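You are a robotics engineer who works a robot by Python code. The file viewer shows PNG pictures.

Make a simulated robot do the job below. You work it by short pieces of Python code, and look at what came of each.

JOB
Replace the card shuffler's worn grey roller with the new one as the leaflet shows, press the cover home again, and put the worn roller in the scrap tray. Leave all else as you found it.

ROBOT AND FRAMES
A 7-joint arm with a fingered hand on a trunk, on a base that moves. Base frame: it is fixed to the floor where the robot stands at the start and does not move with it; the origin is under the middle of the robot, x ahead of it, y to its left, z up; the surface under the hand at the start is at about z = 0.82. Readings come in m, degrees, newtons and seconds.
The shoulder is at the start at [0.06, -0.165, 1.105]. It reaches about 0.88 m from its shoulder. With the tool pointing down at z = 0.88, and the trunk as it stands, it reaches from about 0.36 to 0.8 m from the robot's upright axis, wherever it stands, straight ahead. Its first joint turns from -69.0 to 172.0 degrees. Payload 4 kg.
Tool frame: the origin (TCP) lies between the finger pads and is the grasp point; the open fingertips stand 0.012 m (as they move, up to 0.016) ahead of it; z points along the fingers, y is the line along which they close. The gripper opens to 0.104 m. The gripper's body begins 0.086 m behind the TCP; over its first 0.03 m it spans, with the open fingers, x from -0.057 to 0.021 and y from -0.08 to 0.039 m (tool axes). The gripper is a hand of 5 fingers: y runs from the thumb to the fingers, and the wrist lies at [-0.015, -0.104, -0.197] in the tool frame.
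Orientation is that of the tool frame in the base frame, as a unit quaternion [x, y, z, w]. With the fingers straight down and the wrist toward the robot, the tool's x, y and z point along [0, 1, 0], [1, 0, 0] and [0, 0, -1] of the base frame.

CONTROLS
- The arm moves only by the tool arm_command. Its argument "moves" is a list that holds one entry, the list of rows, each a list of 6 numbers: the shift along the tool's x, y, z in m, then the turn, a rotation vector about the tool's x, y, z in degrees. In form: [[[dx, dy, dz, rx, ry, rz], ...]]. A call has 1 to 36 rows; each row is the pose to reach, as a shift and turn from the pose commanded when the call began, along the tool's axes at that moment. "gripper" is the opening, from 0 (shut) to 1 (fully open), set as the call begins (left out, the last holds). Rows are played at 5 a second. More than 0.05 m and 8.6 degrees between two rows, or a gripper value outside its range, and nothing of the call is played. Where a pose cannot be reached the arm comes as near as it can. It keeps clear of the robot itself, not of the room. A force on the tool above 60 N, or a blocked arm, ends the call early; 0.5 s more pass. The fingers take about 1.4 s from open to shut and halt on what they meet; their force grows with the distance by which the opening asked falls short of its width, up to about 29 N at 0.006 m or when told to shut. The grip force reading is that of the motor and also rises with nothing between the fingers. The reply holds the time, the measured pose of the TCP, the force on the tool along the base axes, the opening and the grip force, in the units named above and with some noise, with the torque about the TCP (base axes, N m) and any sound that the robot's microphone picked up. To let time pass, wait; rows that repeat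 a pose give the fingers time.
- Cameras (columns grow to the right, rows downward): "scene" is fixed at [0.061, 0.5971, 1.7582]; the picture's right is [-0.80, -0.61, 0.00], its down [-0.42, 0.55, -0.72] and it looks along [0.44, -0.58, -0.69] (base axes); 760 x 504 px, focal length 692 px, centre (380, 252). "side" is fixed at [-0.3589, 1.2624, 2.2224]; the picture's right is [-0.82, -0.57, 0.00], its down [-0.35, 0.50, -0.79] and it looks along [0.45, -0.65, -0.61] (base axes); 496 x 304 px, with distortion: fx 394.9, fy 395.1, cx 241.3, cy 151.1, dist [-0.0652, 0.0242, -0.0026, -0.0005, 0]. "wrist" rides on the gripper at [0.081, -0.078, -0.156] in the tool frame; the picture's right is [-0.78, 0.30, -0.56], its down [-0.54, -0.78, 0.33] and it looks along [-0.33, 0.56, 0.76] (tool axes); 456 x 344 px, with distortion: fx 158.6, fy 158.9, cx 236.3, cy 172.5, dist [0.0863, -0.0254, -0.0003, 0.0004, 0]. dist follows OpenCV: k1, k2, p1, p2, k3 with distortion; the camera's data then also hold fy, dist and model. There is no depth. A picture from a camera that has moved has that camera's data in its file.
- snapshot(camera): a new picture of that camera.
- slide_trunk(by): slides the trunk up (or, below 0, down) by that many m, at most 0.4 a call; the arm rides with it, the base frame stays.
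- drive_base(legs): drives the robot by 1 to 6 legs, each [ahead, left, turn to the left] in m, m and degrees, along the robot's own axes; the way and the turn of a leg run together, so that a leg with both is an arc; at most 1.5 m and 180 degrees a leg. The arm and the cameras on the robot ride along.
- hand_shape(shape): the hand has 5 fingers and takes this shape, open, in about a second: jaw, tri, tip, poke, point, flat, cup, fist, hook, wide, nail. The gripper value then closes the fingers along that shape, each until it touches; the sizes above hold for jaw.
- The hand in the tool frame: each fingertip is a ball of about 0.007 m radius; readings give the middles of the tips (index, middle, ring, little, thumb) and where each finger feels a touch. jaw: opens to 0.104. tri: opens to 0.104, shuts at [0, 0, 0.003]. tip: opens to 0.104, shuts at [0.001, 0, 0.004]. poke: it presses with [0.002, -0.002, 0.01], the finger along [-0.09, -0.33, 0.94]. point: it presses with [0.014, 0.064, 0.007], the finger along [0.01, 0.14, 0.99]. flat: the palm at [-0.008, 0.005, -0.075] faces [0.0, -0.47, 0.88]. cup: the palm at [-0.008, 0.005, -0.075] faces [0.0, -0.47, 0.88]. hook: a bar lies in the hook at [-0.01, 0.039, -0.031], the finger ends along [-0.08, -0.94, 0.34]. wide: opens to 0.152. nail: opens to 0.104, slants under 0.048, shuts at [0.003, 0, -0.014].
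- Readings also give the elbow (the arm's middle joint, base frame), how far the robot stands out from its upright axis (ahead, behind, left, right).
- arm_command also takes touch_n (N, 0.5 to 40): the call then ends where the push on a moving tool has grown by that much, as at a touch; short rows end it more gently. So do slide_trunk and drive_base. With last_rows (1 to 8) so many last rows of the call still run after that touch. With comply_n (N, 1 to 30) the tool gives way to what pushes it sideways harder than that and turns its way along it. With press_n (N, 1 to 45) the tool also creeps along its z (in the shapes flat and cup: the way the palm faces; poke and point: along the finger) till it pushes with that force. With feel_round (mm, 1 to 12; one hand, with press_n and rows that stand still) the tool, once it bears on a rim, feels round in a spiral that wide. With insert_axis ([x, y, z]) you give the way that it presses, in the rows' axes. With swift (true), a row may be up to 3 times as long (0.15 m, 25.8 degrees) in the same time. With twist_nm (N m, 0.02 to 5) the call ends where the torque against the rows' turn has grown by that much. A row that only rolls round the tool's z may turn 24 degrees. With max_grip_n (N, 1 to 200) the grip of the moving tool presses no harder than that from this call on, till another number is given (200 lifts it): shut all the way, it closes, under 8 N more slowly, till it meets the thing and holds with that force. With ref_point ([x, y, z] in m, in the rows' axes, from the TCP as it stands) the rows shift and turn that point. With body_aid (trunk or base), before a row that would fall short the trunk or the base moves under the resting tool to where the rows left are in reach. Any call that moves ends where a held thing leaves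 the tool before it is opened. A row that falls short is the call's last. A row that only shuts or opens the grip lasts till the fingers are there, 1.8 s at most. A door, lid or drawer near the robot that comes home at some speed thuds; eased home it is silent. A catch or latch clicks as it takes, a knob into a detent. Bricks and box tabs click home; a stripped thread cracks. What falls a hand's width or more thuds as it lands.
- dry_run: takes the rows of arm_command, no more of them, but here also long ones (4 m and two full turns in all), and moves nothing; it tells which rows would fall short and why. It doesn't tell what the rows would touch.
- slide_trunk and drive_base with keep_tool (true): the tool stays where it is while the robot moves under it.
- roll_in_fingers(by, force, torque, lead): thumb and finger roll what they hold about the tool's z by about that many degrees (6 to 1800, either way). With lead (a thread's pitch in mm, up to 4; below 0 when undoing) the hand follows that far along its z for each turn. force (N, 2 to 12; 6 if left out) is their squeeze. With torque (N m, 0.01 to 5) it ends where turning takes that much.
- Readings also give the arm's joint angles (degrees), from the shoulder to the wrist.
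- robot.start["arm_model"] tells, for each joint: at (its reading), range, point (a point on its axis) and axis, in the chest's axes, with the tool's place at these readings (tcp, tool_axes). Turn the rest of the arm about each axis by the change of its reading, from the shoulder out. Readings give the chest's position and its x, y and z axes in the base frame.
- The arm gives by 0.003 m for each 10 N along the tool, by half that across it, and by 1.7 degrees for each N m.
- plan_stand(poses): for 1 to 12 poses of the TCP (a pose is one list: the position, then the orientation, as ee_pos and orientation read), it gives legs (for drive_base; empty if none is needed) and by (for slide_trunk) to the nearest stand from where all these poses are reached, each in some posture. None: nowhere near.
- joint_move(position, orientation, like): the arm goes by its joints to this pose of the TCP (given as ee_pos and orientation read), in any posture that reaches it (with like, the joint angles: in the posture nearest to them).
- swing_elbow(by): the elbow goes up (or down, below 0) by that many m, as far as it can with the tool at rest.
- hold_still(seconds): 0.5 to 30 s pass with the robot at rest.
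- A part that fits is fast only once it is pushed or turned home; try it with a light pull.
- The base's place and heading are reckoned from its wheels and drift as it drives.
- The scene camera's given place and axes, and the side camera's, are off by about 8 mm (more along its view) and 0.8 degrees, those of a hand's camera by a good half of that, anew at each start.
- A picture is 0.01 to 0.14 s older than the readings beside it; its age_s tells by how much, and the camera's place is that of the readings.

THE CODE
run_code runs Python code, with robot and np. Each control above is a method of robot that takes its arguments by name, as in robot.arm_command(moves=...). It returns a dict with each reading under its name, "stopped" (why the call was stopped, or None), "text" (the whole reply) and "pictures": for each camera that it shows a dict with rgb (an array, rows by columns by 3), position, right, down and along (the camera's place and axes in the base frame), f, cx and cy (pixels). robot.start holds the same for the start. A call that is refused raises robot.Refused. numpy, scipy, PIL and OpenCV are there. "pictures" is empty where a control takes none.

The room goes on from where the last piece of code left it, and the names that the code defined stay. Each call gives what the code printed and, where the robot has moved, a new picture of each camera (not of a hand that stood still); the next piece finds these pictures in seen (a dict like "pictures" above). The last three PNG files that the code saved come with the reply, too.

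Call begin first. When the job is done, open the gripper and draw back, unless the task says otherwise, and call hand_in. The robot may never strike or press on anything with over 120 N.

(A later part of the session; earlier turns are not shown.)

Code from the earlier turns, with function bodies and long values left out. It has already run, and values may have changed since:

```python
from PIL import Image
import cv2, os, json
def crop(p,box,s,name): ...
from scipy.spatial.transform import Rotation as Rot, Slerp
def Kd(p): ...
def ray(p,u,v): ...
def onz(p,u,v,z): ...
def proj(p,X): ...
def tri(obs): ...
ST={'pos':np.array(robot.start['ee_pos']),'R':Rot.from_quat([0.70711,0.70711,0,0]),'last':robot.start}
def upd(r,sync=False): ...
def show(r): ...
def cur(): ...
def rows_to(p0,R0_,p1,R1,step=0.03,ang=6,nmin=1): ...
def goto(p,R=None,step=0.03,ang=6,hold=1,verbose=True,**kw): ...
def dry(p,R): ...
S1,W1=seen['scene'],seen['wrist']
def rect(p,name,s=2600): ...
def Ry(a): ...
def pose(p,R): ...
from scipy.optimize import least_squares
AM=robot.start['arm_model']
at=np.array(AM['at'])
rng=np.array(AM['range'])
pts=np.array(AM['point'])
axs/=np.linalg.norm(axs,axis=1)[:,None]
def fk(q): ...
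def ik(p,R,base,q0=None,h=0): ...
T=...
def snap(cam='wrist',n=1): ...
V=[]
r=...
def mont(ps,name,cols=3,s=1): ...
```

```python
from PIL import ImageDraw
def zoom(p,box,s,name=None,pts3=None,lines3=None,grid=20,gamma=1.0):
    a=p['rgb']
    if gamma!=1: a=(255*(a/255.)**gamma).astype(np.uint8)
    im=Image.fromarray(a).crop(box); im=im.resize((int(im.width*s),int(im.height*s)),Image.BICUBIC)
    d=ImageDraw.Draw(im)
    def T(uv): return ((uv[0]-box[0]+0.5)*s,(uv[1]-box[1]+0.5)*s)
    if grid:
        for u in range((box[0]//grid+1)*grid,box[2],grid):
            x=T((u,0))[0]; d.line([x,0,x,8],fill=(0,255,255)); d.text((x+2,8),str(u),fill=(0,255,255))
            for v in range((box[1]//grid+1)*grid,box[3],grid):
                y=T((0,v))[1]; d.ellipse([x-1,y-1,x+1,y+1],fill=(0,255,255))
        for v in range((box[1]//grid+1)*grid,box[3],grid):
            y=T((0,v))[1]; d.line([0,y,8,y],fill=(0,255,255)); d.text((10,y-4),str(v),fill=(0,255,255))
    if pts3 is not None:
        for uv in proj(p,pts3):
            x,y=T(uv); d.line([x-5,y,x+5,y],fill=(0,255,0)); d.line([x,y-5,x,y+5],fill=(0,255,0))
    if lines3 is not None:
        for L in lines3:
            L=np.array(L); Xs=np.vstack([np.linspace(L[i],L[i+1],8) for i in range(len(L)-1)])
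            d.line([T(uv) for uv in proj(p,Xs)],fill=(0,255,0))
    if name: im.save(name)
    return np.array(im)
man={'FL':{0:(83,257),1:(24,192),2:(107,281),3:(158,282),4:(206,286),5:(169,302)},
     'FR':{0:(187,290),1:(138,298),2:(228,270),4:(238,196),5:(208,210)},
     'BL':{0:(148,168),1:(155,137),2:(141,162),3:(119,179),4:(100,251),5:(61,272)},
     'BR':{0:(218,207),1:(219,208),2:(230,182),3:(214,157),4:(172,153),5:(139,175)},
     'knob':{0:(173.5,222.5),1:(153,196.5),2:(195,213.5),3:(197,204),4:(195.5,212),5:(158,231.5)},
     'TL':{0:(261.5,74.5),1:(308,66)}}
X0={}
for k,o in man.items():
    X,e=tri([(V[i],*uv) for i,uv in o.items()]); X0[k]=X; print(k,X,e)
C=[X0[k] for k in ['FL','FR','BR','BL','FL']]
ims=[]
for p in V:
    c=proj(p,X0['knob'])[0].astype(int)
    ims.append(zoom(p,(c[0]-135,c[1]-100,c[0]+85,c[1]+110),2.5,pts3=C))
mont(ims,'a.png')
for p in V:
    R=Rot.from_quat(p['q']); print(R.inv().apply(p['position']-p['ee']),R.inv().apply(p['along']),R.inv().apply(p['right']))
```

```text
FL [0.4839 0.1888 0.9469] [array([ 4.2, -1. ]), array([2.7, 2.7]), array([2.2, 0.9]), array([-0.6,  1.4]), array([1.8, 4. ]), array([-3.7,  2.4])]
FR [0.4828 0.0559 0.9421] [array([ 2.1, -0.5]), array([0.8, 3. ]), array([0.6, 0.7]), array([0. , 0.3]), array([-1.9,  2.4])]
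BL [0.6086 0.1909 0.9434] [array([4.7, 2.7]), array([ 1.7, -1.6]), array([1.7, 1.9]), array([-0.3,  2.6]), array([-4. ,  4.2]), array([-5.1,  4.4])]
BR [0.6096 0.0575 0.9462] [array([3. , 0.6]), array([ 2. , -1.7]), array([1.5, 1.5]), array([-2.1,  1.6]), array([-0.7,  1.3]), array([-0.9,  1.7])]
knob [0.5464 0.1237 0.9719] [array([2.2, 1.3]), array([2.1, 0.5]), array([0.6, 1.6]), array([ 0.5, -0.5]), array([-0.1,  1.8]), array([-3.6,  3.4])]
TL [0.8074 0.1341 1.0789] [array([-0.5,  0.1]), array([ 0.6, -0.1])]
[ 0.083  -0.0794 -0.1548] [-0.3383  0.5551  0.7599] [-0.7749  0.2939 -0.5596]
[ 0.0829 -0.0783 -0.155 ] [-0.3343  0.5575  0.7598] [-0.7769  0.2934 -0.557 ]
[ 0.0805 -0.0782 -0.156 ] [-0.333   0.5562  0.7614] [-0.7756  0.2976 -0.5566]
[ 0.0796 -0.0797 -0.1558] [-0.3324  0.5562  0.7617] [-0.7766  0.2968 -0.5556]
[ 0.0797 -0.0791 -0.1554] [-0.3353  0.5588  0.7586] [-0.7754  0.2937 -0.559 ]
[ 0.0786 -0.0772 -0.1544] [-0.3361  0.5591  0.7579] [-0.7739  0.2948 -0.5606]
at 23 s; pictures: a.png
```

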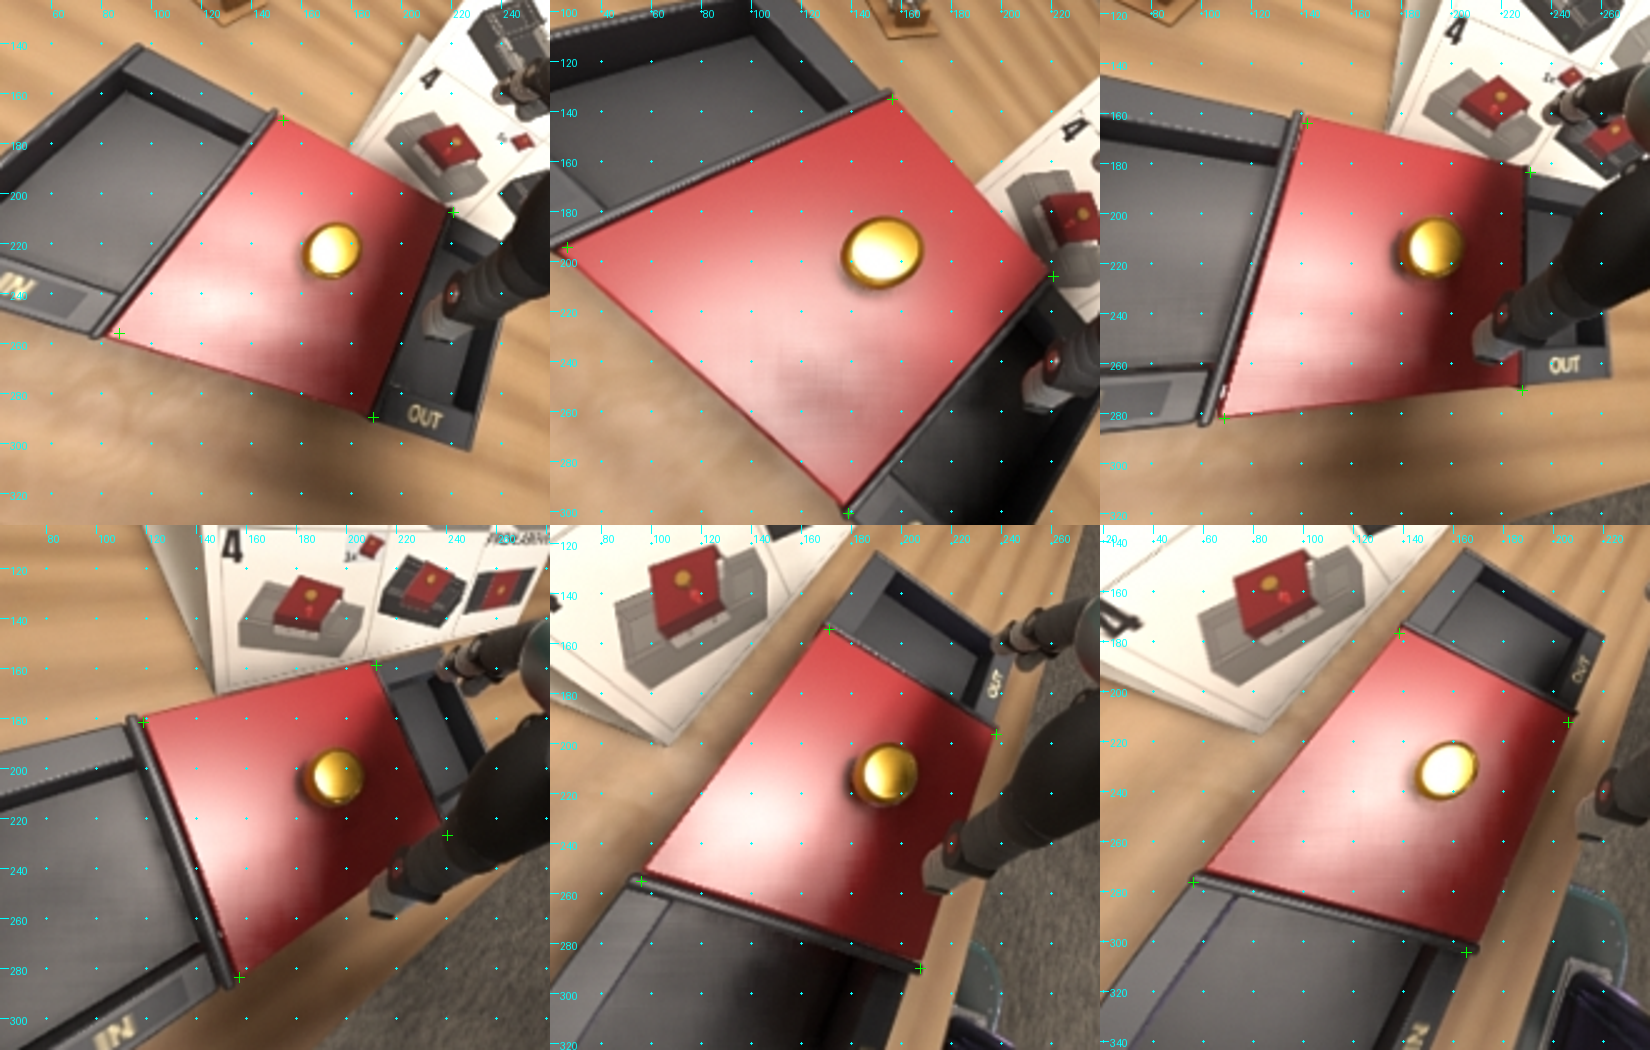

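```python
from scipy.ndimage import map_coordinates, gaussian_filter
def und(p,uv):
    K,d=Kd(p); return cv2.undistortPointsIter(np.array(uv,float).reshape(-1,1,2),K,d,None,None,(3,50,1e-9))[:,0]
def dis(p,xy):
    K,d=Kd(p); xy=np.array(xy,float).reshape(-1,2); return cv2.projectPoints(np.c_[xy,np.ones(len(xy))],np.zeros(3),np.zeros(3),K,d)[0][:,0]
def edgepts(p,img,a,b,w=3,n=30,sign=0,t0=0.08,t1=0.92):
    A,B=und(p,[a,b]); t=np.linspace(t0,t1,n)[:,None]
    uv=dis(p,A+(B-A)*t); tg=np.gradient(uv,axis=0); tg/=np.linalg.norm(tg,axis=1)[:,None]; nr=np.c_[-tg[:,1],tg[:,0]]
    s=np.arange(-w,w+0.01,0.1); out=[];wt=[]
    for q,m in zip(uv,nr):
        xy=q+s[:,None]*m
        if xy.min()<0 or xy[:,0].max()>img.shape[1]-1 or xy[:,1].max()>img.shape[0]-1: continue
        pr=map_coordinates(img,[xy[:,1],xy[:,0]],order=3); g=np.gradient(pr)
        g=np.abs(g) if sign==0 else g*sign
        k=np.argmax(g)
        if 0<k<len(s)-1: out.append(xy[k]);wt.append(g[k])
    return np.array(out),np.array(wt)
def fitline(xy):
    vx,vy,x0,y0=cv2.fitLine((xy*1000).astype(np.float32),cv2.DIST_WELSCH,0,0.001,0.001).ravel()
    l=np.array([-vy,vx,(vy*x0-vx*y0)/1000]); return l
init={0:[(81.6,256.8),(186.4,289.6),(217.6,205.6),(150,168)],
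1:[(22,194.5),(137.5,299),(219,204),(156,134.5)],
2:[(106.5,281),(228,268.5),(231,182),(141,161)],
3:[(155.5,283),(240,226),(211,157),(118.5,179.5)],
4:[(208.5,286.5),(238,195),(171,153),(98,251)],
5:[(169.5,300.5),(208,209),(139.5,173.5),(61.5,272.5)]}
obs=[]
ims=[]
for i,cs in init.items():
    p=V[i]; a=p['rgb'].astype(float); red=gaussian_filter(a[...,0]-a[...,1],0.6)
    Ls=[]
    for j in range(4):
        e,w=edgepts(p,red,cs[j],cs[(j+1)%4],w=2.5,sign=1 if False else 0)
        Ls.append(fitline(und(p,e)))
    cc=[]
    for j in range(4):
        h=np.cross(Ls[j-1],Ls[j]); cc.append(dis(p,h[:2]/h[2])[0])
    print(i,np.round(np.array(cc)-np.array(cs),1).tolist())
    for k,c,c0 in zip(['FL','FR','BR','BL'],cc,cs):
        obs.append((i,k,c if np.linalg.norm(c-c0)<2 else np.array(c0),1 if np.linalg.norm(c-c0)<2 else 0.4))
for i,uv in {0:(172.3,222.5),1:(152.3,196.3),2:(194.3,213.3),3:(196.2,203.5),4:(194.7,212),5:(157.7,231.3)}.items(): obs.append((i,'knob',np.array(uv),0.7))
for i,uv in man['TL'].items(): obs.append((i,'TL',np.array(uv),0.7))
def corr(p,h):
    Rc=np.array([p['right'],p['down'],p['along']]).T
    q=dict(p); q['position']=np.array(p['position'])+Rc@h[:3]
    Rn=Rc@Rot.from_rotvec(h[3:6]).as_matrix(); q['right'],q['down'],q['along']=Rn.T
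    return q
keys=list(X0)
def res(x):
    cams=[corr(p,x[:6]) for p in V]; X=dict(zip(keys,x[6:].reshape(-1,3)))
    return np.r_[np.concatenate([(proj(cams[i],X[k])[0]-uv)*w for i,k,uv,w in obs]),x[:3]/0.004*0.5,x[3:6]/np.radians(0.5)*0.5]
s=least_squares(res,np.r_[np.zeros(6),np.concatenate([X0[k] for k in keys])],x_scale=0.001)
print(s.x[:3],np.degrees(s.x[3:6]),np.sqrt(np.mean(s.fun**2)))
print(dict(zip(keys,s.x[6:].reshape(-1,3))))
for o,e in zip(obs,s.fun[:-6].reshape(-1,2)): print(o[0],o[1],np.round(e,1),end='; ')
```

```text
0 [[-2.0, 1.1], [0.5, -0.6], [1.3, -0.1], [1.3, -0.1]]
1 [[-0.2, 0.7], [-0.7, 0.3], [0.3, -0.2], [0.7, -0.7]]
2 [[-1.7, 2.4], [-0.7, -0.5], [-2.2, -0.8], [0.6, -0.4]]
3 [[0.8, 1.8], [-0.5, -1.1], [-1.3, 0.1], [-1.3, -0.6]]
4 [[-1.0, 0.6], [-0.4, -0.1], [-2.5, -0.6], [-0.4, 1.2]]
5 [[0.8, 0.2], [0.3, 1.1], [-0.4, 0.4], [-2.7, -0.7]]
[-0.0022  0.0044 -0.0049] [-0.3914  0.4239  0.4459] 0.5126915018886075
{'FL': array([0.475 , 0.1944, 0.9307]), 'FR': array([0.4748, 0.0528, 0.9286]), 'BL': array([0.6104, 0.1945, 0.9341]), 'BR': array([0.6111, 0.0544, 0.9324]), 'knob': array([0.5428, 0.1243, 0.9581]), 'TL': array([0.8053, 0.1296, 1.0788])}
0 FL [ 0.1 -0.2]; 0 FR [ 0.8 -0.9]; 0 BR [ 0.6 -0.5]; 0 BL [ 0.3 -0.4]; 1 FL [0.1 0.2]; 1 FR [ 0.3 -0.1]; 1 BR [0.1 0.2]; 1 BL [-0.6 -0.6]; 2 FL [-0.6  0.8]; 2 FR [-0.5  1.2]; 2 BR [-0.8 -0.2]; 2 BL [-0.5  0.5]; 3 FL [-0.3 -0.3]; 3 FR [0. 1.]; 3 BR [0.2 0.4]; 3 BL [0.3 0.4]; 4 FL [ 1.2 -0.3]; 4 FR [ 0.3 -0.3]; 4 BR [-0.3 -0.1]; 4 BL [-0. -1.]; 5 FL [-1.   0.1]; 5 FR [-0.3 -0.1]; 5 BR [0.  0.4]; 5 BL [-1.  -0.1]; 0 knob [ 0.8 -0.2]; 1 knob [0.3 0. ]; 2 knob [-1.1  0.6]; 3 knob [-0.1 -0.2]; 4 knob [ 0.6 -0.2]; 5 knob [-0.2  0.3]; 0 TL [ 0. -0.]; 1 TL [-0. -0.];
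at 23 s; pictures: none, as the robot has not moved
```

```python
H=s.x[:6].copy()
r=goto([0.543,0.168,1.0],Ry(0),gripper=0.0,hold=3)
print(r['fingertips'])
V.append(snap(n=2)); Sc=snap('scene')
r=goto([0.543,0.168,0.965],hold=2)
r=goto([0.543,0.168,0.925],step=0.002,touch_n=2,hold=0)
print(r['text'])
r=robot.hold_still(seconds=0.6); ST['last']=r; show(r)
V.append(snap(n=2)); Sc2=snap('scene')
mont([zoom(Sc2,(220,240,400,420),4),zoom(V[-1],(130,110,310,290),4)],'a.png',2)
```

```text
t 26.7 pos [0.5451 0.1684 1.0007] q [ 0.708  0.707  0.003 -0.001] F [0.3, 0.1, -0.5] M [0.01, 0.0, -0.01] open 0.0 ff 29.2 stop None
[[0.0082, 0.002, 0.0045], [-0.0084, 0.0019, 0.0028], [-0.0253, -0.0066, -0.0561], [-0.036, -0.0078, -0.0629], [-0.0007, -0.0055, 0.0019]]
t 28.0 pos [0.5436 0.1681 0.9656] q [ 0.708  0.706  0.003 -0.001] F [-0.2, -0.2, -0.6] M [-0.07, -0.01, -0.01] open 0.0 ff 28.7 stop None
t 30.5 pos [0.5426 0.1682 0.9499] q [ 0.708  0.707  0.003 -0.001] F [0.1, -0.1, 0.3] M [-0.01, 0.02, 0.01] open 0.0 ff 28.9 stop stopped in row 10: the force on the tool changed by as much as was asked; the commanded pose now lies on the row's line, as far along as the tool got
clock: 30.5
ee_pos: [0.5426, 0.1682, 0.9499]
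orientation: [0.708, 0.707, 0.003, -0.001]
wrist_force: [0.1, -0.1, 0.3]
moment: [-0.01, 0.02, 0.01]
opening: 0.0
finger_force: 28.9
shape: tri
fingertips: [[0.0082, 0.002, 0.0045], [-0.0091, -0.0001, 0.0027], [-0.0251, -0.0038, -0.0654], [-0.0374, -0.0052, -0.0699], [0.0002, -0.0014, 0.0003]]
joint angles: [122.6, 64.0, -121.6, 132.5, -117.4, 66.0, -104.8]
elbow: [0.2807, -0.1192, 1.2034]
joints allow a turn about the tool's z of: [310.0, -40.0]
trunk travel left (down, up): [-0.618, 0.292]
robot x, y, heading: [0.0742, 0.342, 0.1]
stands out: [0.511, 0.24, 0.24, 0.539]
chest position: [0.0762, 0.3411, 1.1222]
chest axes: [[1.0, 0.0001, -0.0019], [-0.0001, 1.0, 0.0031], [0.0019, -0.0031, 1.0]]
stopped in row 10: the force on the tool changed by as much as was asked; the commanded pose now lies on the row's line, as far along as the tool got
t 31.1 pos [0.5427 0.1681 0.9501] q [ 0.708  0.706  0.003 -0.001] F [-0.2, -0.5, 0.3] M [-0.01, 0.0, 0.03] open 0.0 ff 28.6 stop None
at 31 s; pictures: scene, wrist, side, a.png
```

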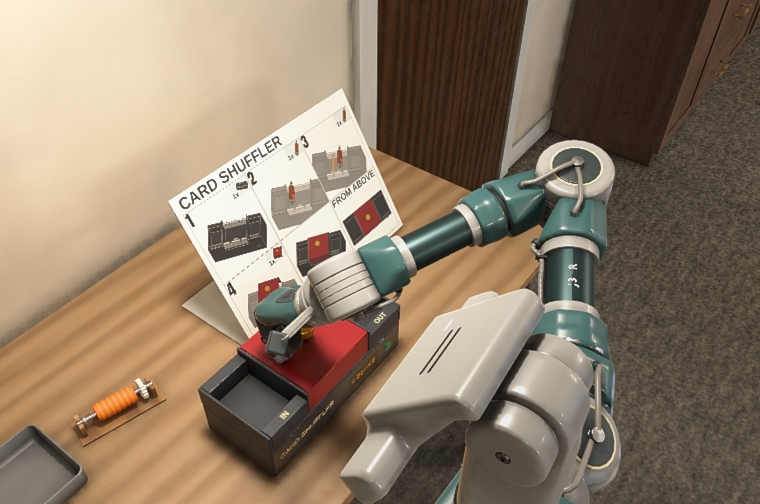

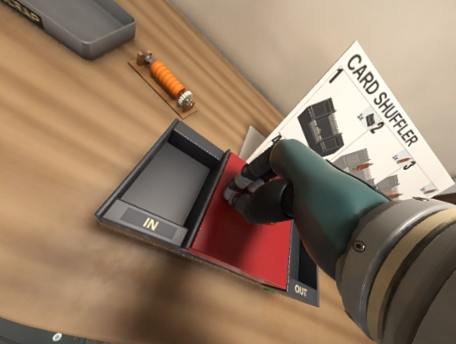

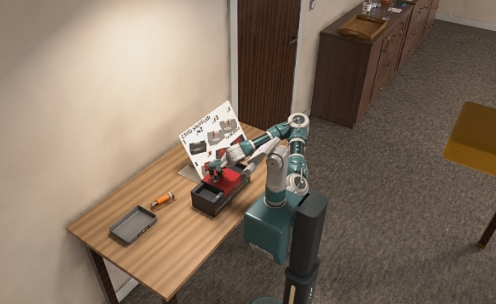

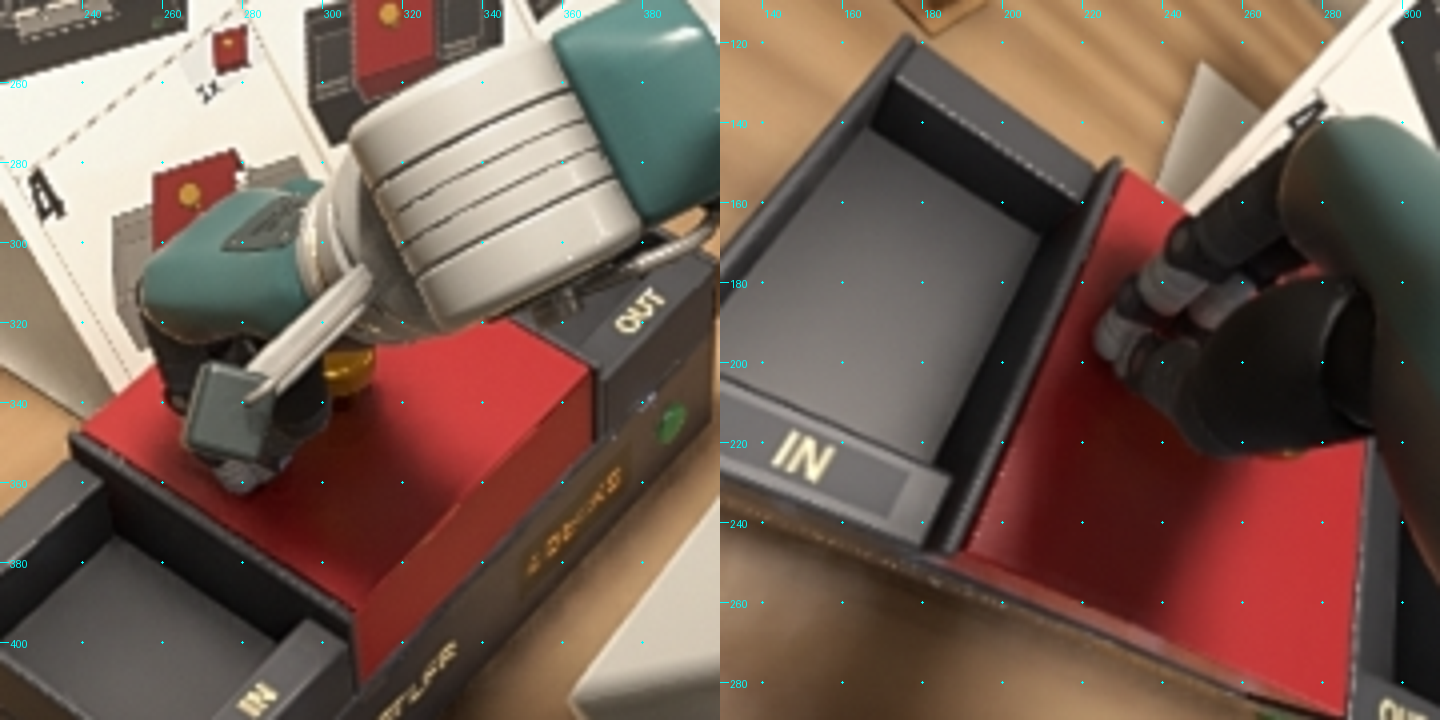

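```python
for z in (0.949,0.948,0.947):
    r=goto([0.543,0.168,z],Ry(0),hold=3)
    if r['wrist_force'][2]>3: break
print(r['text'])
r=goto([0.543,0.168,1.0],hold=1)
```

```text
t 32.0 pos [0.5427 0.1686 0.9485] q [ 0.705  0.709 -0.001  0.002] F [0.0, 0.2, 3.4] M [0.01, -0.06, -0.01] open 0.0 ff 28.9 stop None
clock: 32.0
ee_pos: [0.5427, 0.1686, 0.9485]
orientation: [0.705, 0.709, -0.001, 0.002]
wrist_force: [0.0, 0.2, 3.4]
mean force: [-0.11, -0.01, 2.61]
moment: [0.01, -0.06, -0.01]
opening: 0.0
finger_force: 28.9
shape: tri
fingertips: [[0.0083, 0.0025, 0.0032], [-0.0091, -0.0001, 0.0027], [-0.0251, -0.0038, -0.0654], [-0.0374, -0.0052, -0.0699], [0.0002, -0.0014, 0.0003]]
joint angles: [122.5, 63.7, -121.7, 132.3, -117.4, 66.0, -105.4]
elbow: [0.2793, -0.1198, 1.2025]
joints allow a turn about the tool's z of: [310.0, -40.0]
trunk travel left (down, up): [-0.618, 0.292]
robot x, y, heading: [0.0741, 0.342, 0.1]
stands out: [0.512, 0.24, 0.24, 0.538]
chest position: [0.0759, 0.3414, 1.1223]
chest axes: [[1.0, 0.0001, -0.0015], [-0.0001, 1.0, 0.0029], [0.0015, -0.0029, 1.0]]
t 33.1 pos [0.5428 0.1669 1.0008] q [ 0.705  0.71  -0.002  0.003] F [-0.4, -0.2, 0.8] M [0.0, 0.0, 0.0] open 0.0 ff 29.3 stop None
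at 33 s; pictures: scene, wrist, side
```

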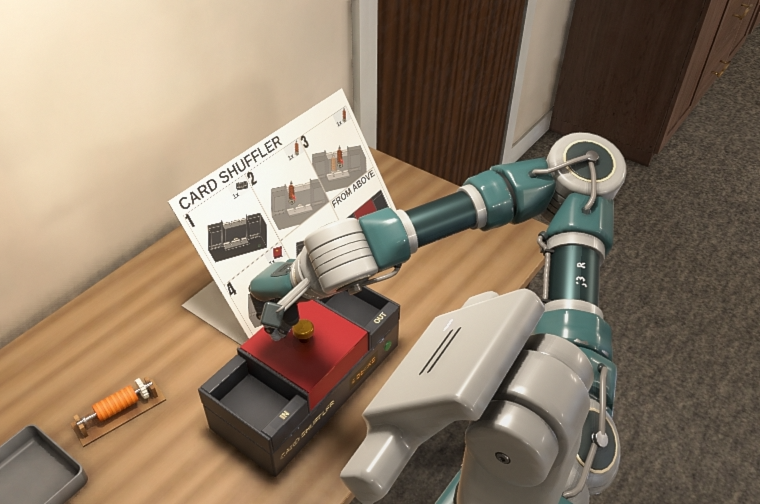

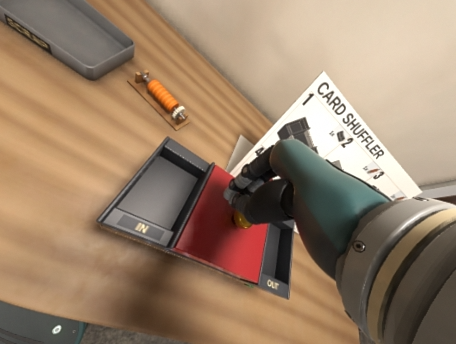

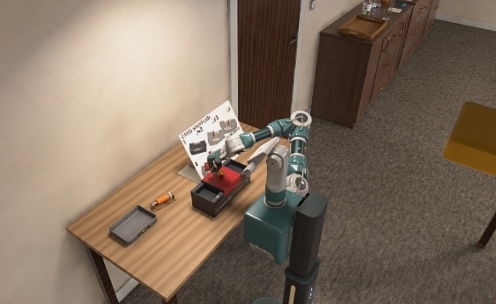

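```python
V.append(snap(n=2))
mont([zoom(V[6],(80,120,320,310),3.5),zoom(V[8],(80,120,320,310),3.5),zoom(V[7],(80,120,320,310),3.5),zoom(S1,(180,280,420,470),3.5)],'a.png',2)
def cov(c):
    cx,cy,a,hx,hy=c; R2=Rot.from_euler('z',a)
    return {k:np.array([cx,cy,0.938])+R2.apply([sx*hx,sy*hy,0]) for k,(sx,sy) in dict(FL=(-1,1),FR=(-1,-1),BR=(1,-1),BL=(1,1)).items()}
def res2(x):
    cams=[corr(p,x[:6]) for p in V]; X=cov(x[6:11]); X['knob']=np.r_[x[6:8],x[11]]; X['TL']=x[12:15]
    return np.r_[np.concatenate([(proj(cams[i],X[k])[0]-uv)*w for i,k,uv,w in obs]),x[:3]/0.004*0.5,x[3:6]/np.radians(0.5)*0.5]
s=least_squares(res2,np.r_[H,0.543,0.124,0,0.068,0.07,0.96,X0['TL']],x_scale=0.001)
print(s.x[:3],np.degrees(s.x[3:6]),np.sqrt(np.mean(s.fun**2)),s.x[6:],np.degrees(s.x[8]))
H=s.x[:6].copy()
```

```text
[ 0.0005  0.0014 -0.0094] [-0.5683  0.5543  0.3223] 0.5521954329398719 [0.5431 0.1242 0.0006 0.0678 0.0701 0.9641 0.8044 0.13   1.0849] 0.03357726167922729
at 33 s; pictures: a.png
```

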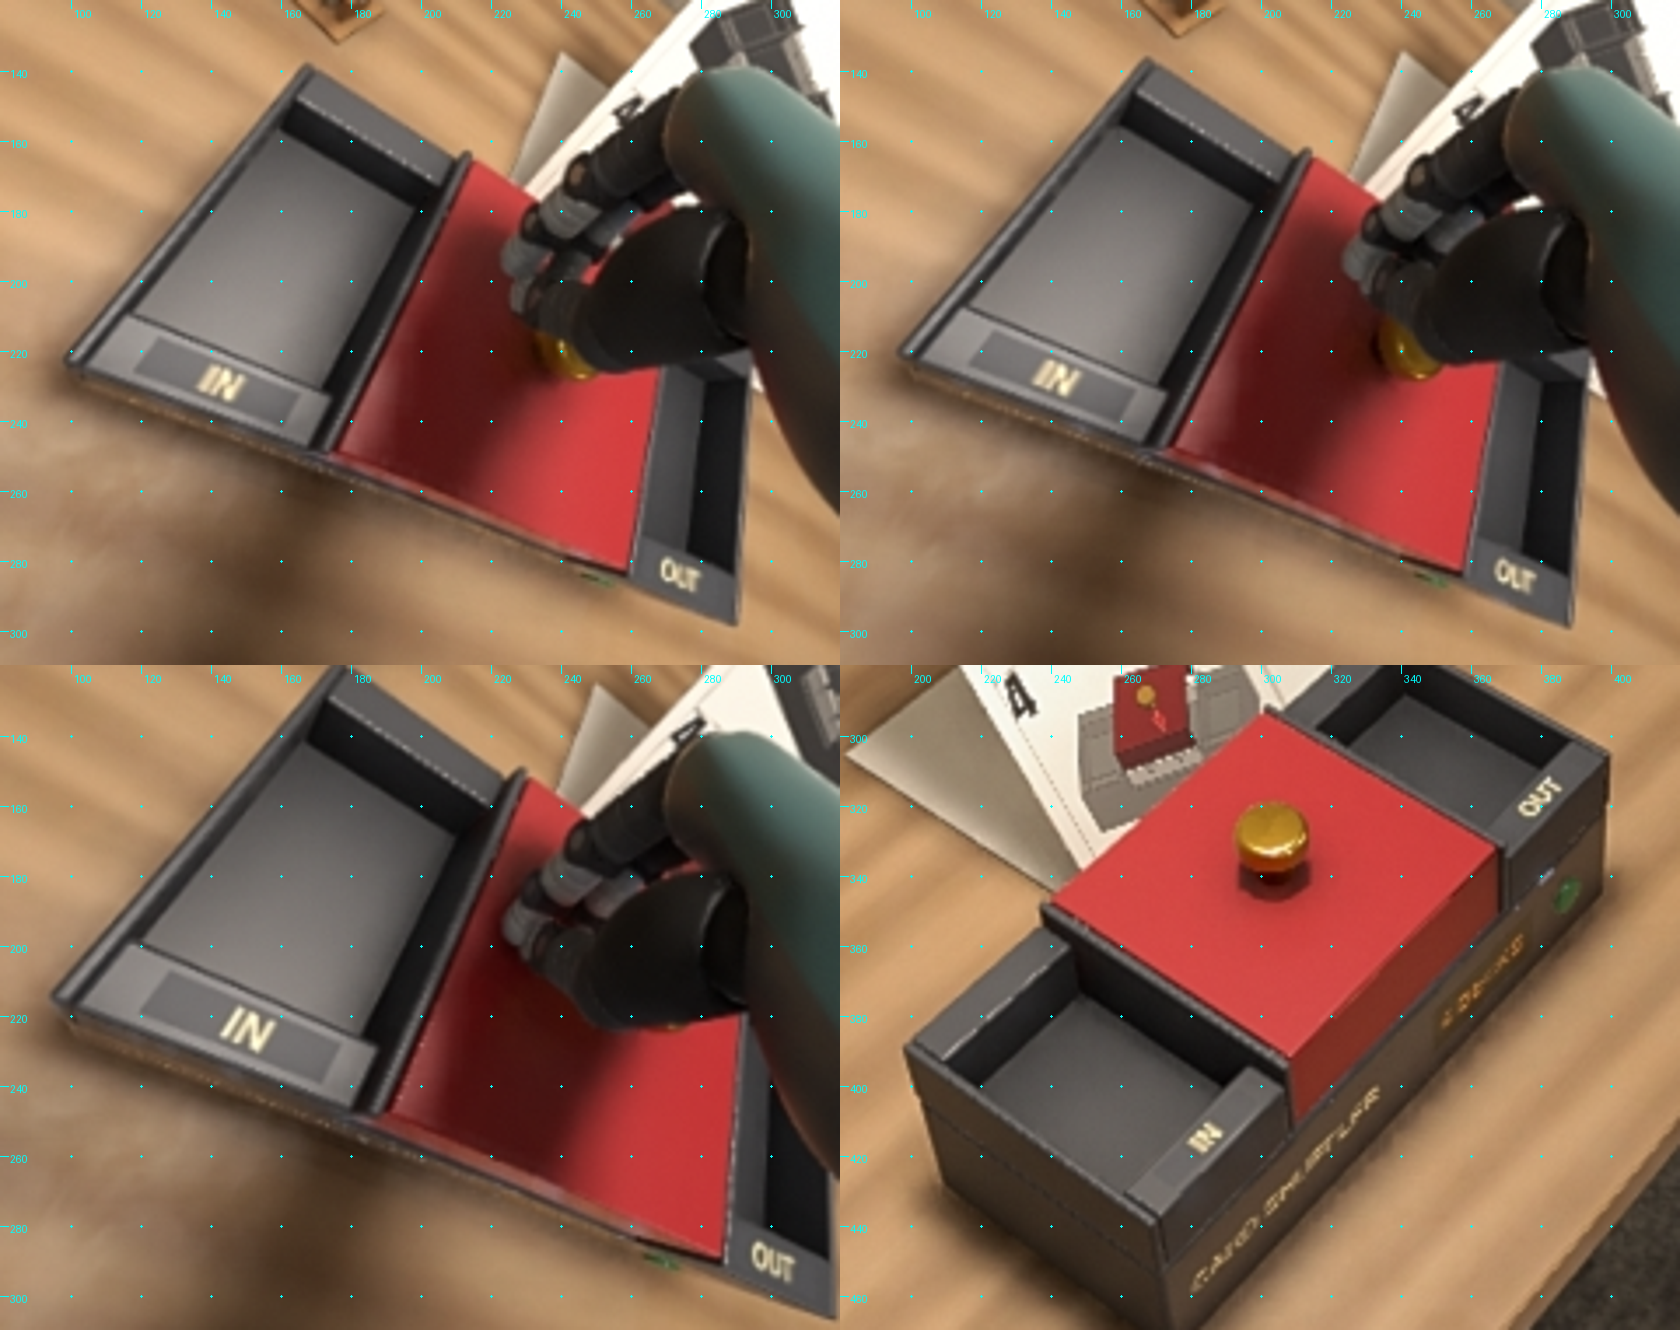

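```python
for i,d in {6:dict(FL=(175,248.5),FR=(259,282),BL=(215,165)),8:dict(FL=(174,247.5),FR=(257.5,282.5),BL=(214.5,164)),7:dict(FL=(191,246.5),FR=(286.5,289),BL=(231,151.5))}.items():
    for k,uv in d.items():
        print(i,k,proj(corr(V[i],H),cov(s.x[6:11])[k])[0]-uv); obs.append((i,k,np.array(uv),0.7))
s=least_squares(res2,s.x,x_scale=0.001)
print(s.x[:3],np.degrees(s.x[3:6]),np.sqrt(np.mean(s.fun**2)),s.x[6:],np.degrees(s.x[8]))
H=s.x[:6].copy(); COV=s.x[6:11].copy()
for i in (6,8):
    R=Rot.from_quat(V[i]['q']); print('tip',proj(corr(V[i],H),V[i]['ee']+R.apply([0.0082,0.002,0.0045])),proj(V[i],V[i]['ee']+R.apply([0.0082,0.002,0.0045])))
base=(0.074,0.342,0)
for k,(p,R) in {'knob':([0.543,0.124,0.96],Ry(-90)),'pR':([0.52,-0.17,0.875],Ry(-90)),'pL':([0.52,0.42,0.875],Ry(-90))}.items():
    e,q=ik(p,R,base); print(k,e,np.round(q))
dry([0.543,0.124,1.01],Ry(-90))
```

```text
6 FL [-0.8586 -1.4508]
6 FR [-1.1194 -0.5627]
6 BL [-0.6934 -1.0717]
8 FL [-0.3923 -1.4947]
8 FR [-0.628 -1.209]
8 BL [ 0.0793 -0.7452]
7 FL [-1.8304 -0.0644]
7 FR [-1.5032 -0.9551]
7 BL [-0.625  -0.8703]
[ 0.0003  0.0024 -0.0075] [-0.2946  0.3868  0.0438] 0.5300318062438475 [0.5433 0.124  0.0083 0.0673 0.0696 0.9637 0.805  0.1315 1.083 ] 0.47521035392932465
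tip [[229.0482 192.4951]] [[230.1128 196.1639]]
tip [[229.6861 194.1777]] [[230.7745 197.936 ]]
knob 0.001214889846910852 [ 126.   39. -127.  112.  -85.  103.  -29.]
pR 0.0012361343549543136 [  85.   82.  -90.  103. -126.   98.  -71.]
pL 0.002758704795343384 [ 108.   -7. -116.   86.  -71.  101.   -6.]
every row is in reach
fingertips at the last pose, as now bent (base frame): [[0.552, 0.122, 1.006], [0.535, 0.124, 1.008], [0.519, 0.129, 1.076], [0.507, 0.13, 1.08], [0.544, 0.125, 1.009]]
at 33 s; pictures: scene, wrist, side
```

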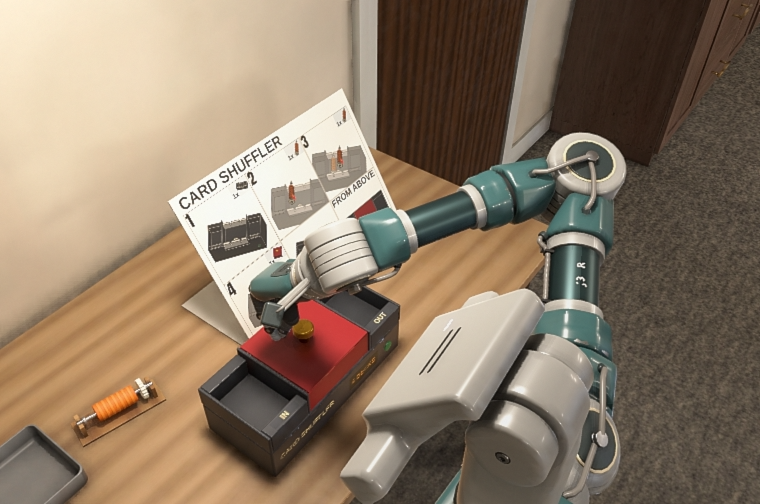

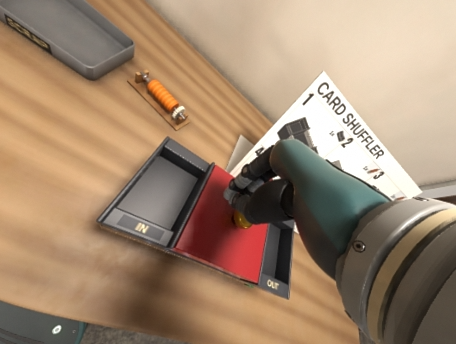

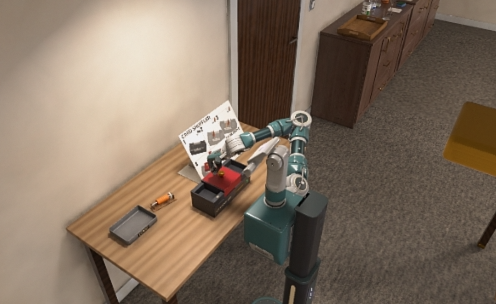

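```python
def W(n=2): return corr(snap('wrist',n),H)
r=goto([0.5433,0.124,1.01],Ry(-90),gripper=0.6,hold=2)
r=goto([0.5433,0.124,0.961],step=0.005,touch_n=4,hold=2)
print(r['fingertips'])
w=W(); sc=snap('scene')
mont([zoom(sc,(220,240,400,420),4),zoom(w,(130,110,310,290),4,pts3=list(cov(COV).values())+[[0.5433,0.124,0.9637]])],'a.png',2)
```

```text
t 36.6 pos [0.5443 0.1247 1.0095] q [ 1.     0.003 -0.001  0.   ] F [0.3, 0.2, -0.6] M [-0.01, -0.02, 0.0] open 0.0627 ff 0.0 stop None
t 39.2 pos [0.5439 0.1247 0.9603] q [ 1.     0.003 -0.001  0.001] F [-0.5, 0.0, -0.7] M [0.01, 0.04, 0.01] open 0.0627 ff 0.0 stop None
[[0.0081, 0.038, 0.004], [-0.0086, 0.0387, 0.0041], [-0.0244, -0.0066, -0.0561], [-0.0364, -0.0093, -0.0619], [-0.0001, -0.0391, 0.0024]]
at 39 s; pictures: scene, wrist, side, a.png
```

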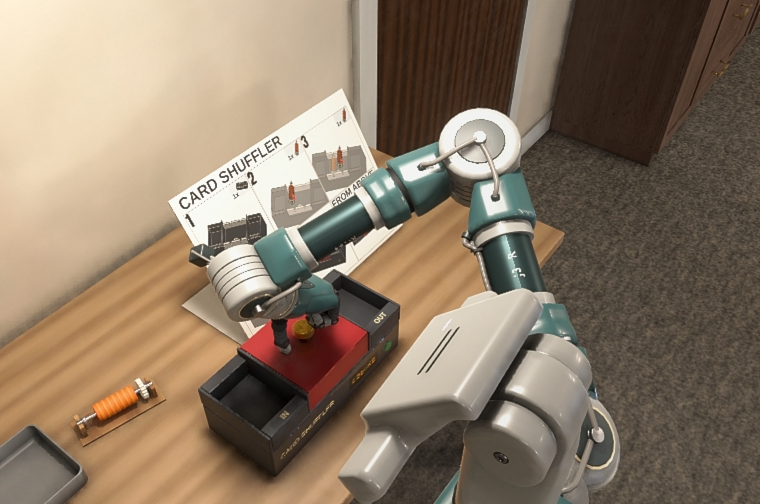

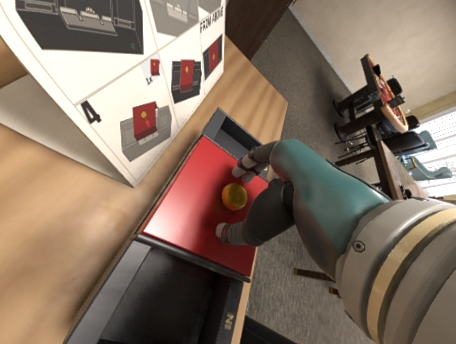

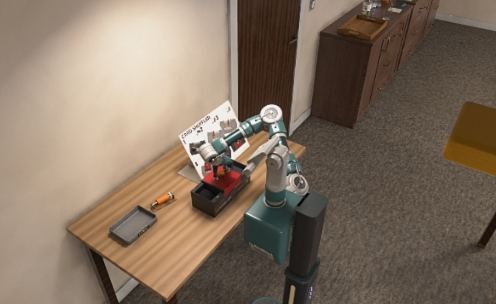

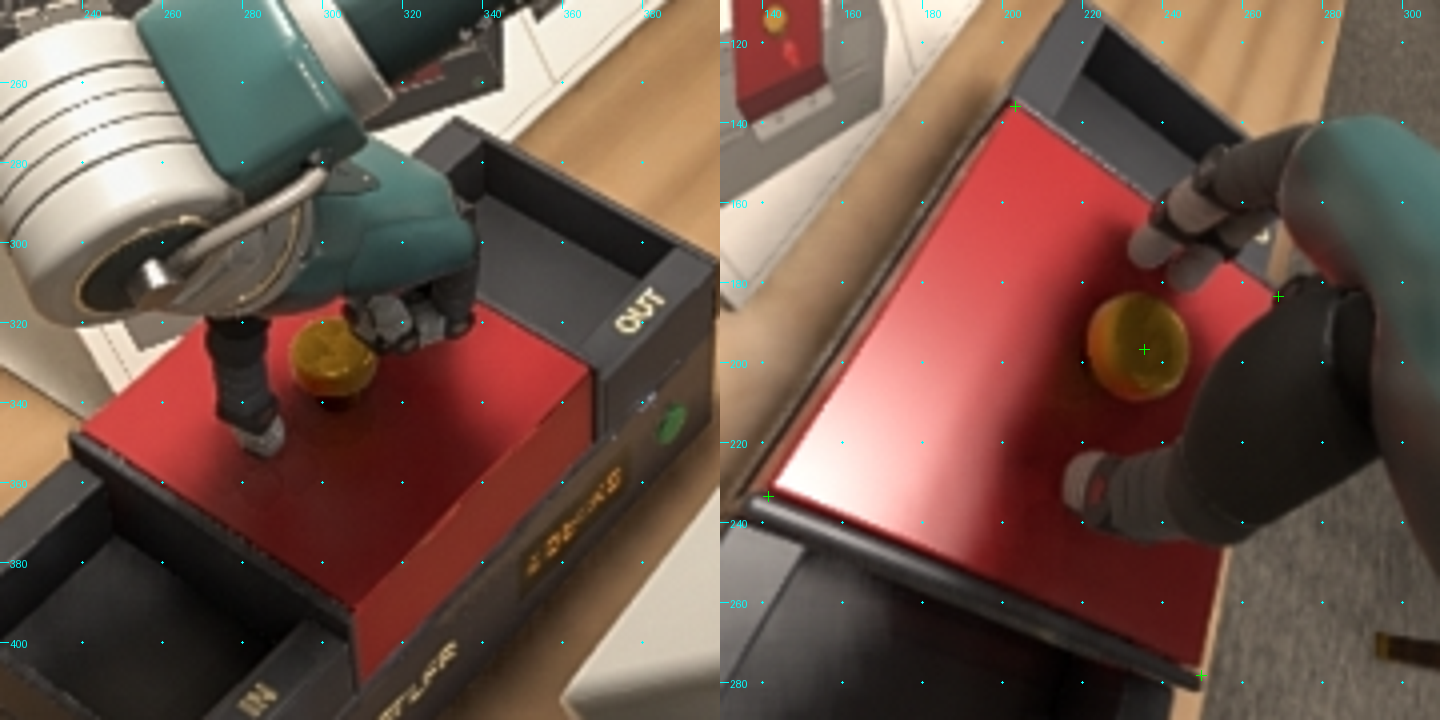

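```python
r=goto([0.5433,0.124,0.961],gripper=0.0,hold=8)
print(r['text'])
Wk=W(3); sc=snap('scene')
mont([zoom(sc,(220,240,400,420),4),zoom(Wk,(130,110,310,290),4)],'a.png',2)
```

```text
t 42.8 pos [0.5425 0.1258 0.9596] q [1.    0.005 0.001 0.003] F [-0.3, 2.5, -0.1] M [-0.15, -0.1, 0.07] open 0.0141 ff 28.5 stop None
clock: 42.8
ee_pos: [0.5425, 0.1258, 0.9596]
orientation: [1.0, 0.005, 0.001, 0.003]
wrist_force: [-0.3, 2.5, -0.1]
mean force: [-0.29, -0.08, -0.08]
moment: [-0.15, -0.1, 0.07]
opening: 0.0141
finger_force: 28.5
shape: tri
fingertips: [[0.0111, 0.0146, 0.0024], [-0.0086, 0.0054, 0.0013], [-0.0247, -0.0049, -0.0663], [-0.0376, -0.0059, -0.0711], [0.0008, -0.0093, 0.0]]
touch: [[0.0094, 0.0162, 0.0016], [-0.0047, 0.008, 0.0028], -, -, [0.001, -0.0117, -0.0046]]
joint angles: [123.0, 40.2, -124.7, 113.6, -88.3, 103.4, -27.0]
elbow: [0.3671, -0.0264, 1.2627]
joints allow a turn about the tool's z of: [220.0, -120.0]
trunk travel left (down, up): [-0.618, 0.292]
robot x, y, heading: [0.0742, 0.342, 0.1]
stands out: [0.503, 0.24, 0.24, 0.451]
chest position: [0.0771, 0.3426, 1.1237]
chest axes: [[1.0, 0.0004, -0.0026], [-0.0004, 1.0, 0.0019], [0.0026, -0.0019, 1.0]]
heard: pop
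at 43 s; pictures: scene, wrist, side, a.png
```

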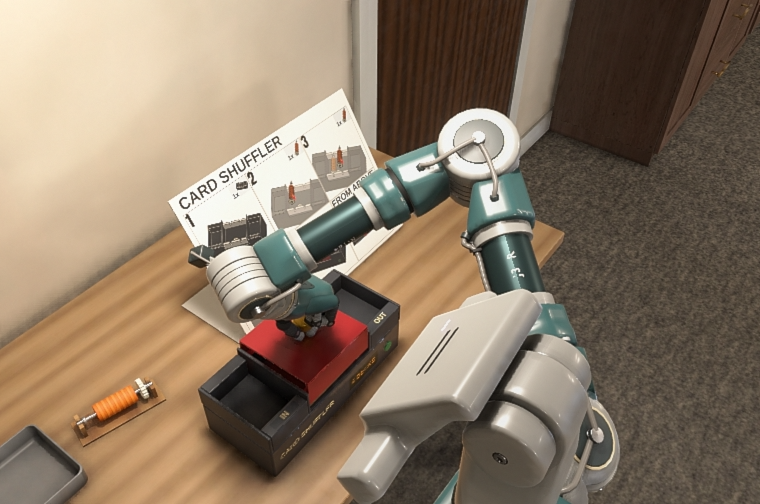

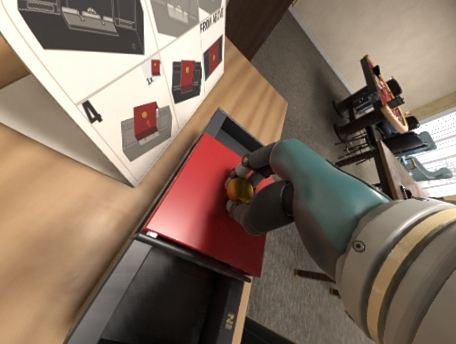

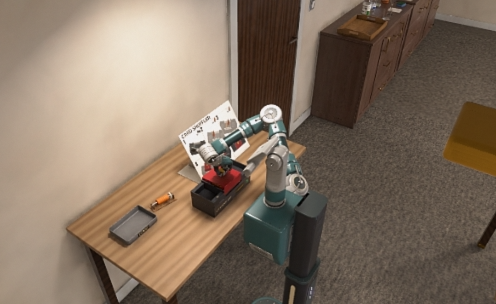

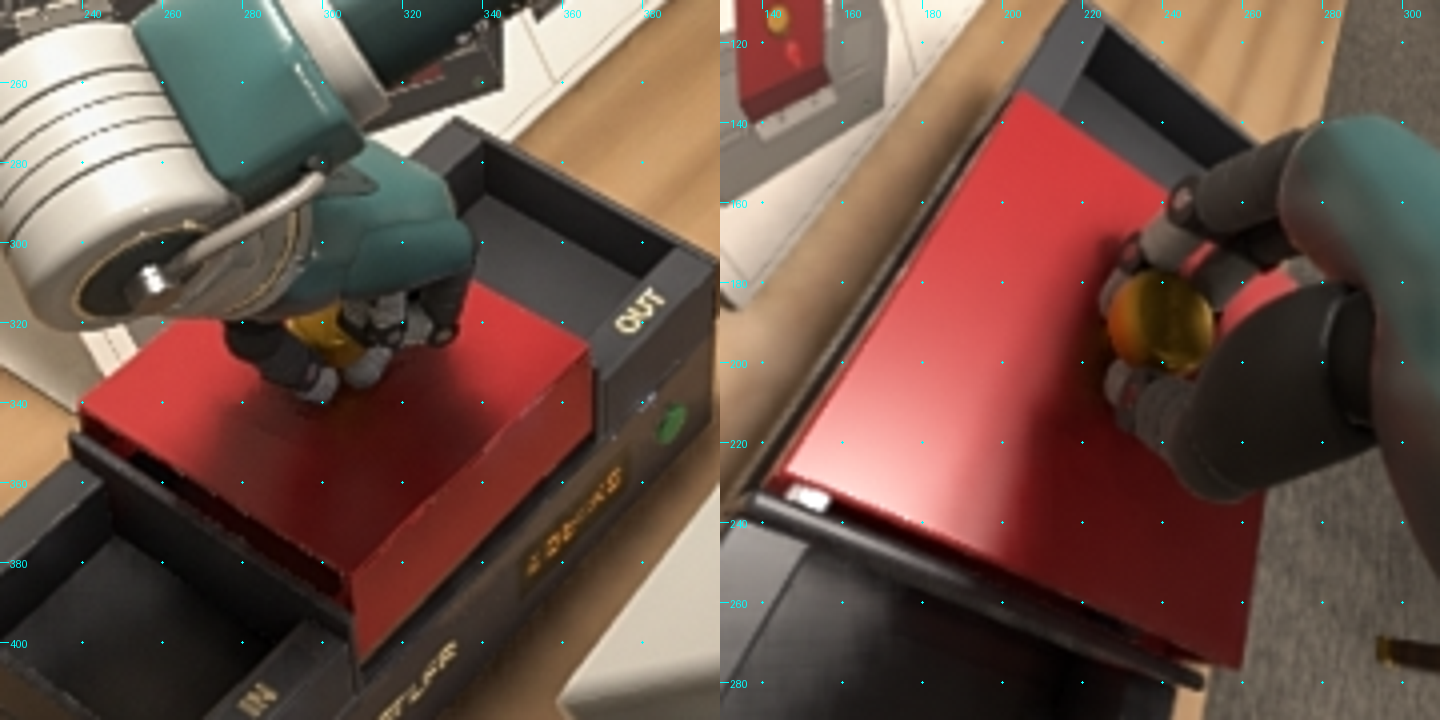

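```python
r=goto([0.5433,0.124,0.985],step=0.003,touch_n=10,hold=2)
print(r['text'])
if not r['stopped']:
    r=goto([0.5433,0.124,1.03],step=0.006,hold=3)
    print(r['text'])
Wk2=W(3); sc=snap('scene')
mont([zoom(sc,(210,230,410,430),4),zoom(Wk2,(110,110,310,310),4)],'a.png',2)
```

```text
t 45.5 pos [0.544  0.1248 0.984 ] q [1.    0.001 0.001 0.001] F [1.9, 0.9, -2.7] M [0.08, -0.08, 0.03] open 0.0134 ff 28.9 stop None
clock: 45.5
ee_pos: [0.544, 0.1248, 0.984]
orientation: [1.0, 0.001, 0.001, 0.001]
wrist_force: [1.9, 0.9, -2.7]
mean force: [1.31, 0.68, -2.32]
moment: [0.08, -0.08, 0.03]
opening: 0.0134
finger_force: 28.9
shape: tri
fingertips: [[0.0117, 0.0134, 0.0027], [-0.0086, 0.0051, 0.0004], [-0.0247, -0.0049, -0.0663], [-0.0376, -0.0059, -0.0711], [-0.0004, -0.0087, 0.0005]]
touch: [[0.0098, 0.0167, -0.0015], [-0.0053, 0.0181, -0.0101], -, -, [0.0021, -0.011, -0.0052]]
joint angles: [126.1, 40.1, -124.3, 112.8, -85.8, 105.0, -28.7]
elbow: [0.3612, -0.0272, 1.2706]
joints allow a turn about the tool's z of: [220.0, -120.0]
trunk travel left (down, up): [-0.618, 0.292]
robot x, y, heading: [0.0742, 0.342, 0.1]
stands out: [0.505, 0.24, 0.24, 0.451]
chest position: [0.0779, 0.3416, 1.1229]
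chest axes: [[1.0, 0.0002, -0.003], [-0.0002, 1.0, 0.0026], [0.003, -0.0026, 1.0]]
t 48.0 pos [0.544  0.1244 1.0309] q [1.    0.001 0.    0.001] F [-0.3, -0.1, -2.1] M [0.01, 0.01, 0.03] open 0.0143 ff 29.1 stop None
clock: 48.0
ee_pos: [0.544, 0.1244, 1.0309]
orientation: [1.0, 0.001, 0.0, 0.001]
wrist_force: [-0.3, -0.1, -2.1]
mean force: [0.05, -0.25, -1.73]
moment: [0.01, 0.01, 0.03]
opening: 0.0143
finger_force: 29.1
shape: tri
fingertips: [[0.0069, 0.016, 0.0036], [-0.0089, 0.0054, 0.0014], [-0.0248, -0.0033, -0.0652], [-0.0378, -0.0049, -0.0708], [0.0033, -0.0087, 0.0004]]
touch: [[0.0061, 0.0183, 0.0009], [-0.004, 0.0053, 0.0058], -, -, [0.004, -0.0109, -0.0039]]
joint angles: [130.1, 40.3, -121.6, 110.7, -82.5, 109.5, -32.4]
elbow: [0.3467, -0.0268, 1.2883]
joints allow a turn about the tool's z of: [220.0, -120.0]
trunk travel left (down, up): [-0.618, 0.292]
robot x, y, heading: [0.0742, 0.3419, 0.1]
stands out: [0.505, 0.24, 0.24, 0.451]
chest position: [0.0779, 0.3417, 1.1229]
chest axes: [[1.0, 0.0002, -0.0025], [-0.0002, 1.0, 0.0026], [0.0025, -0.0026, 1.0]]
at 48 s; pictures: scene, wrist, side, a.png
```

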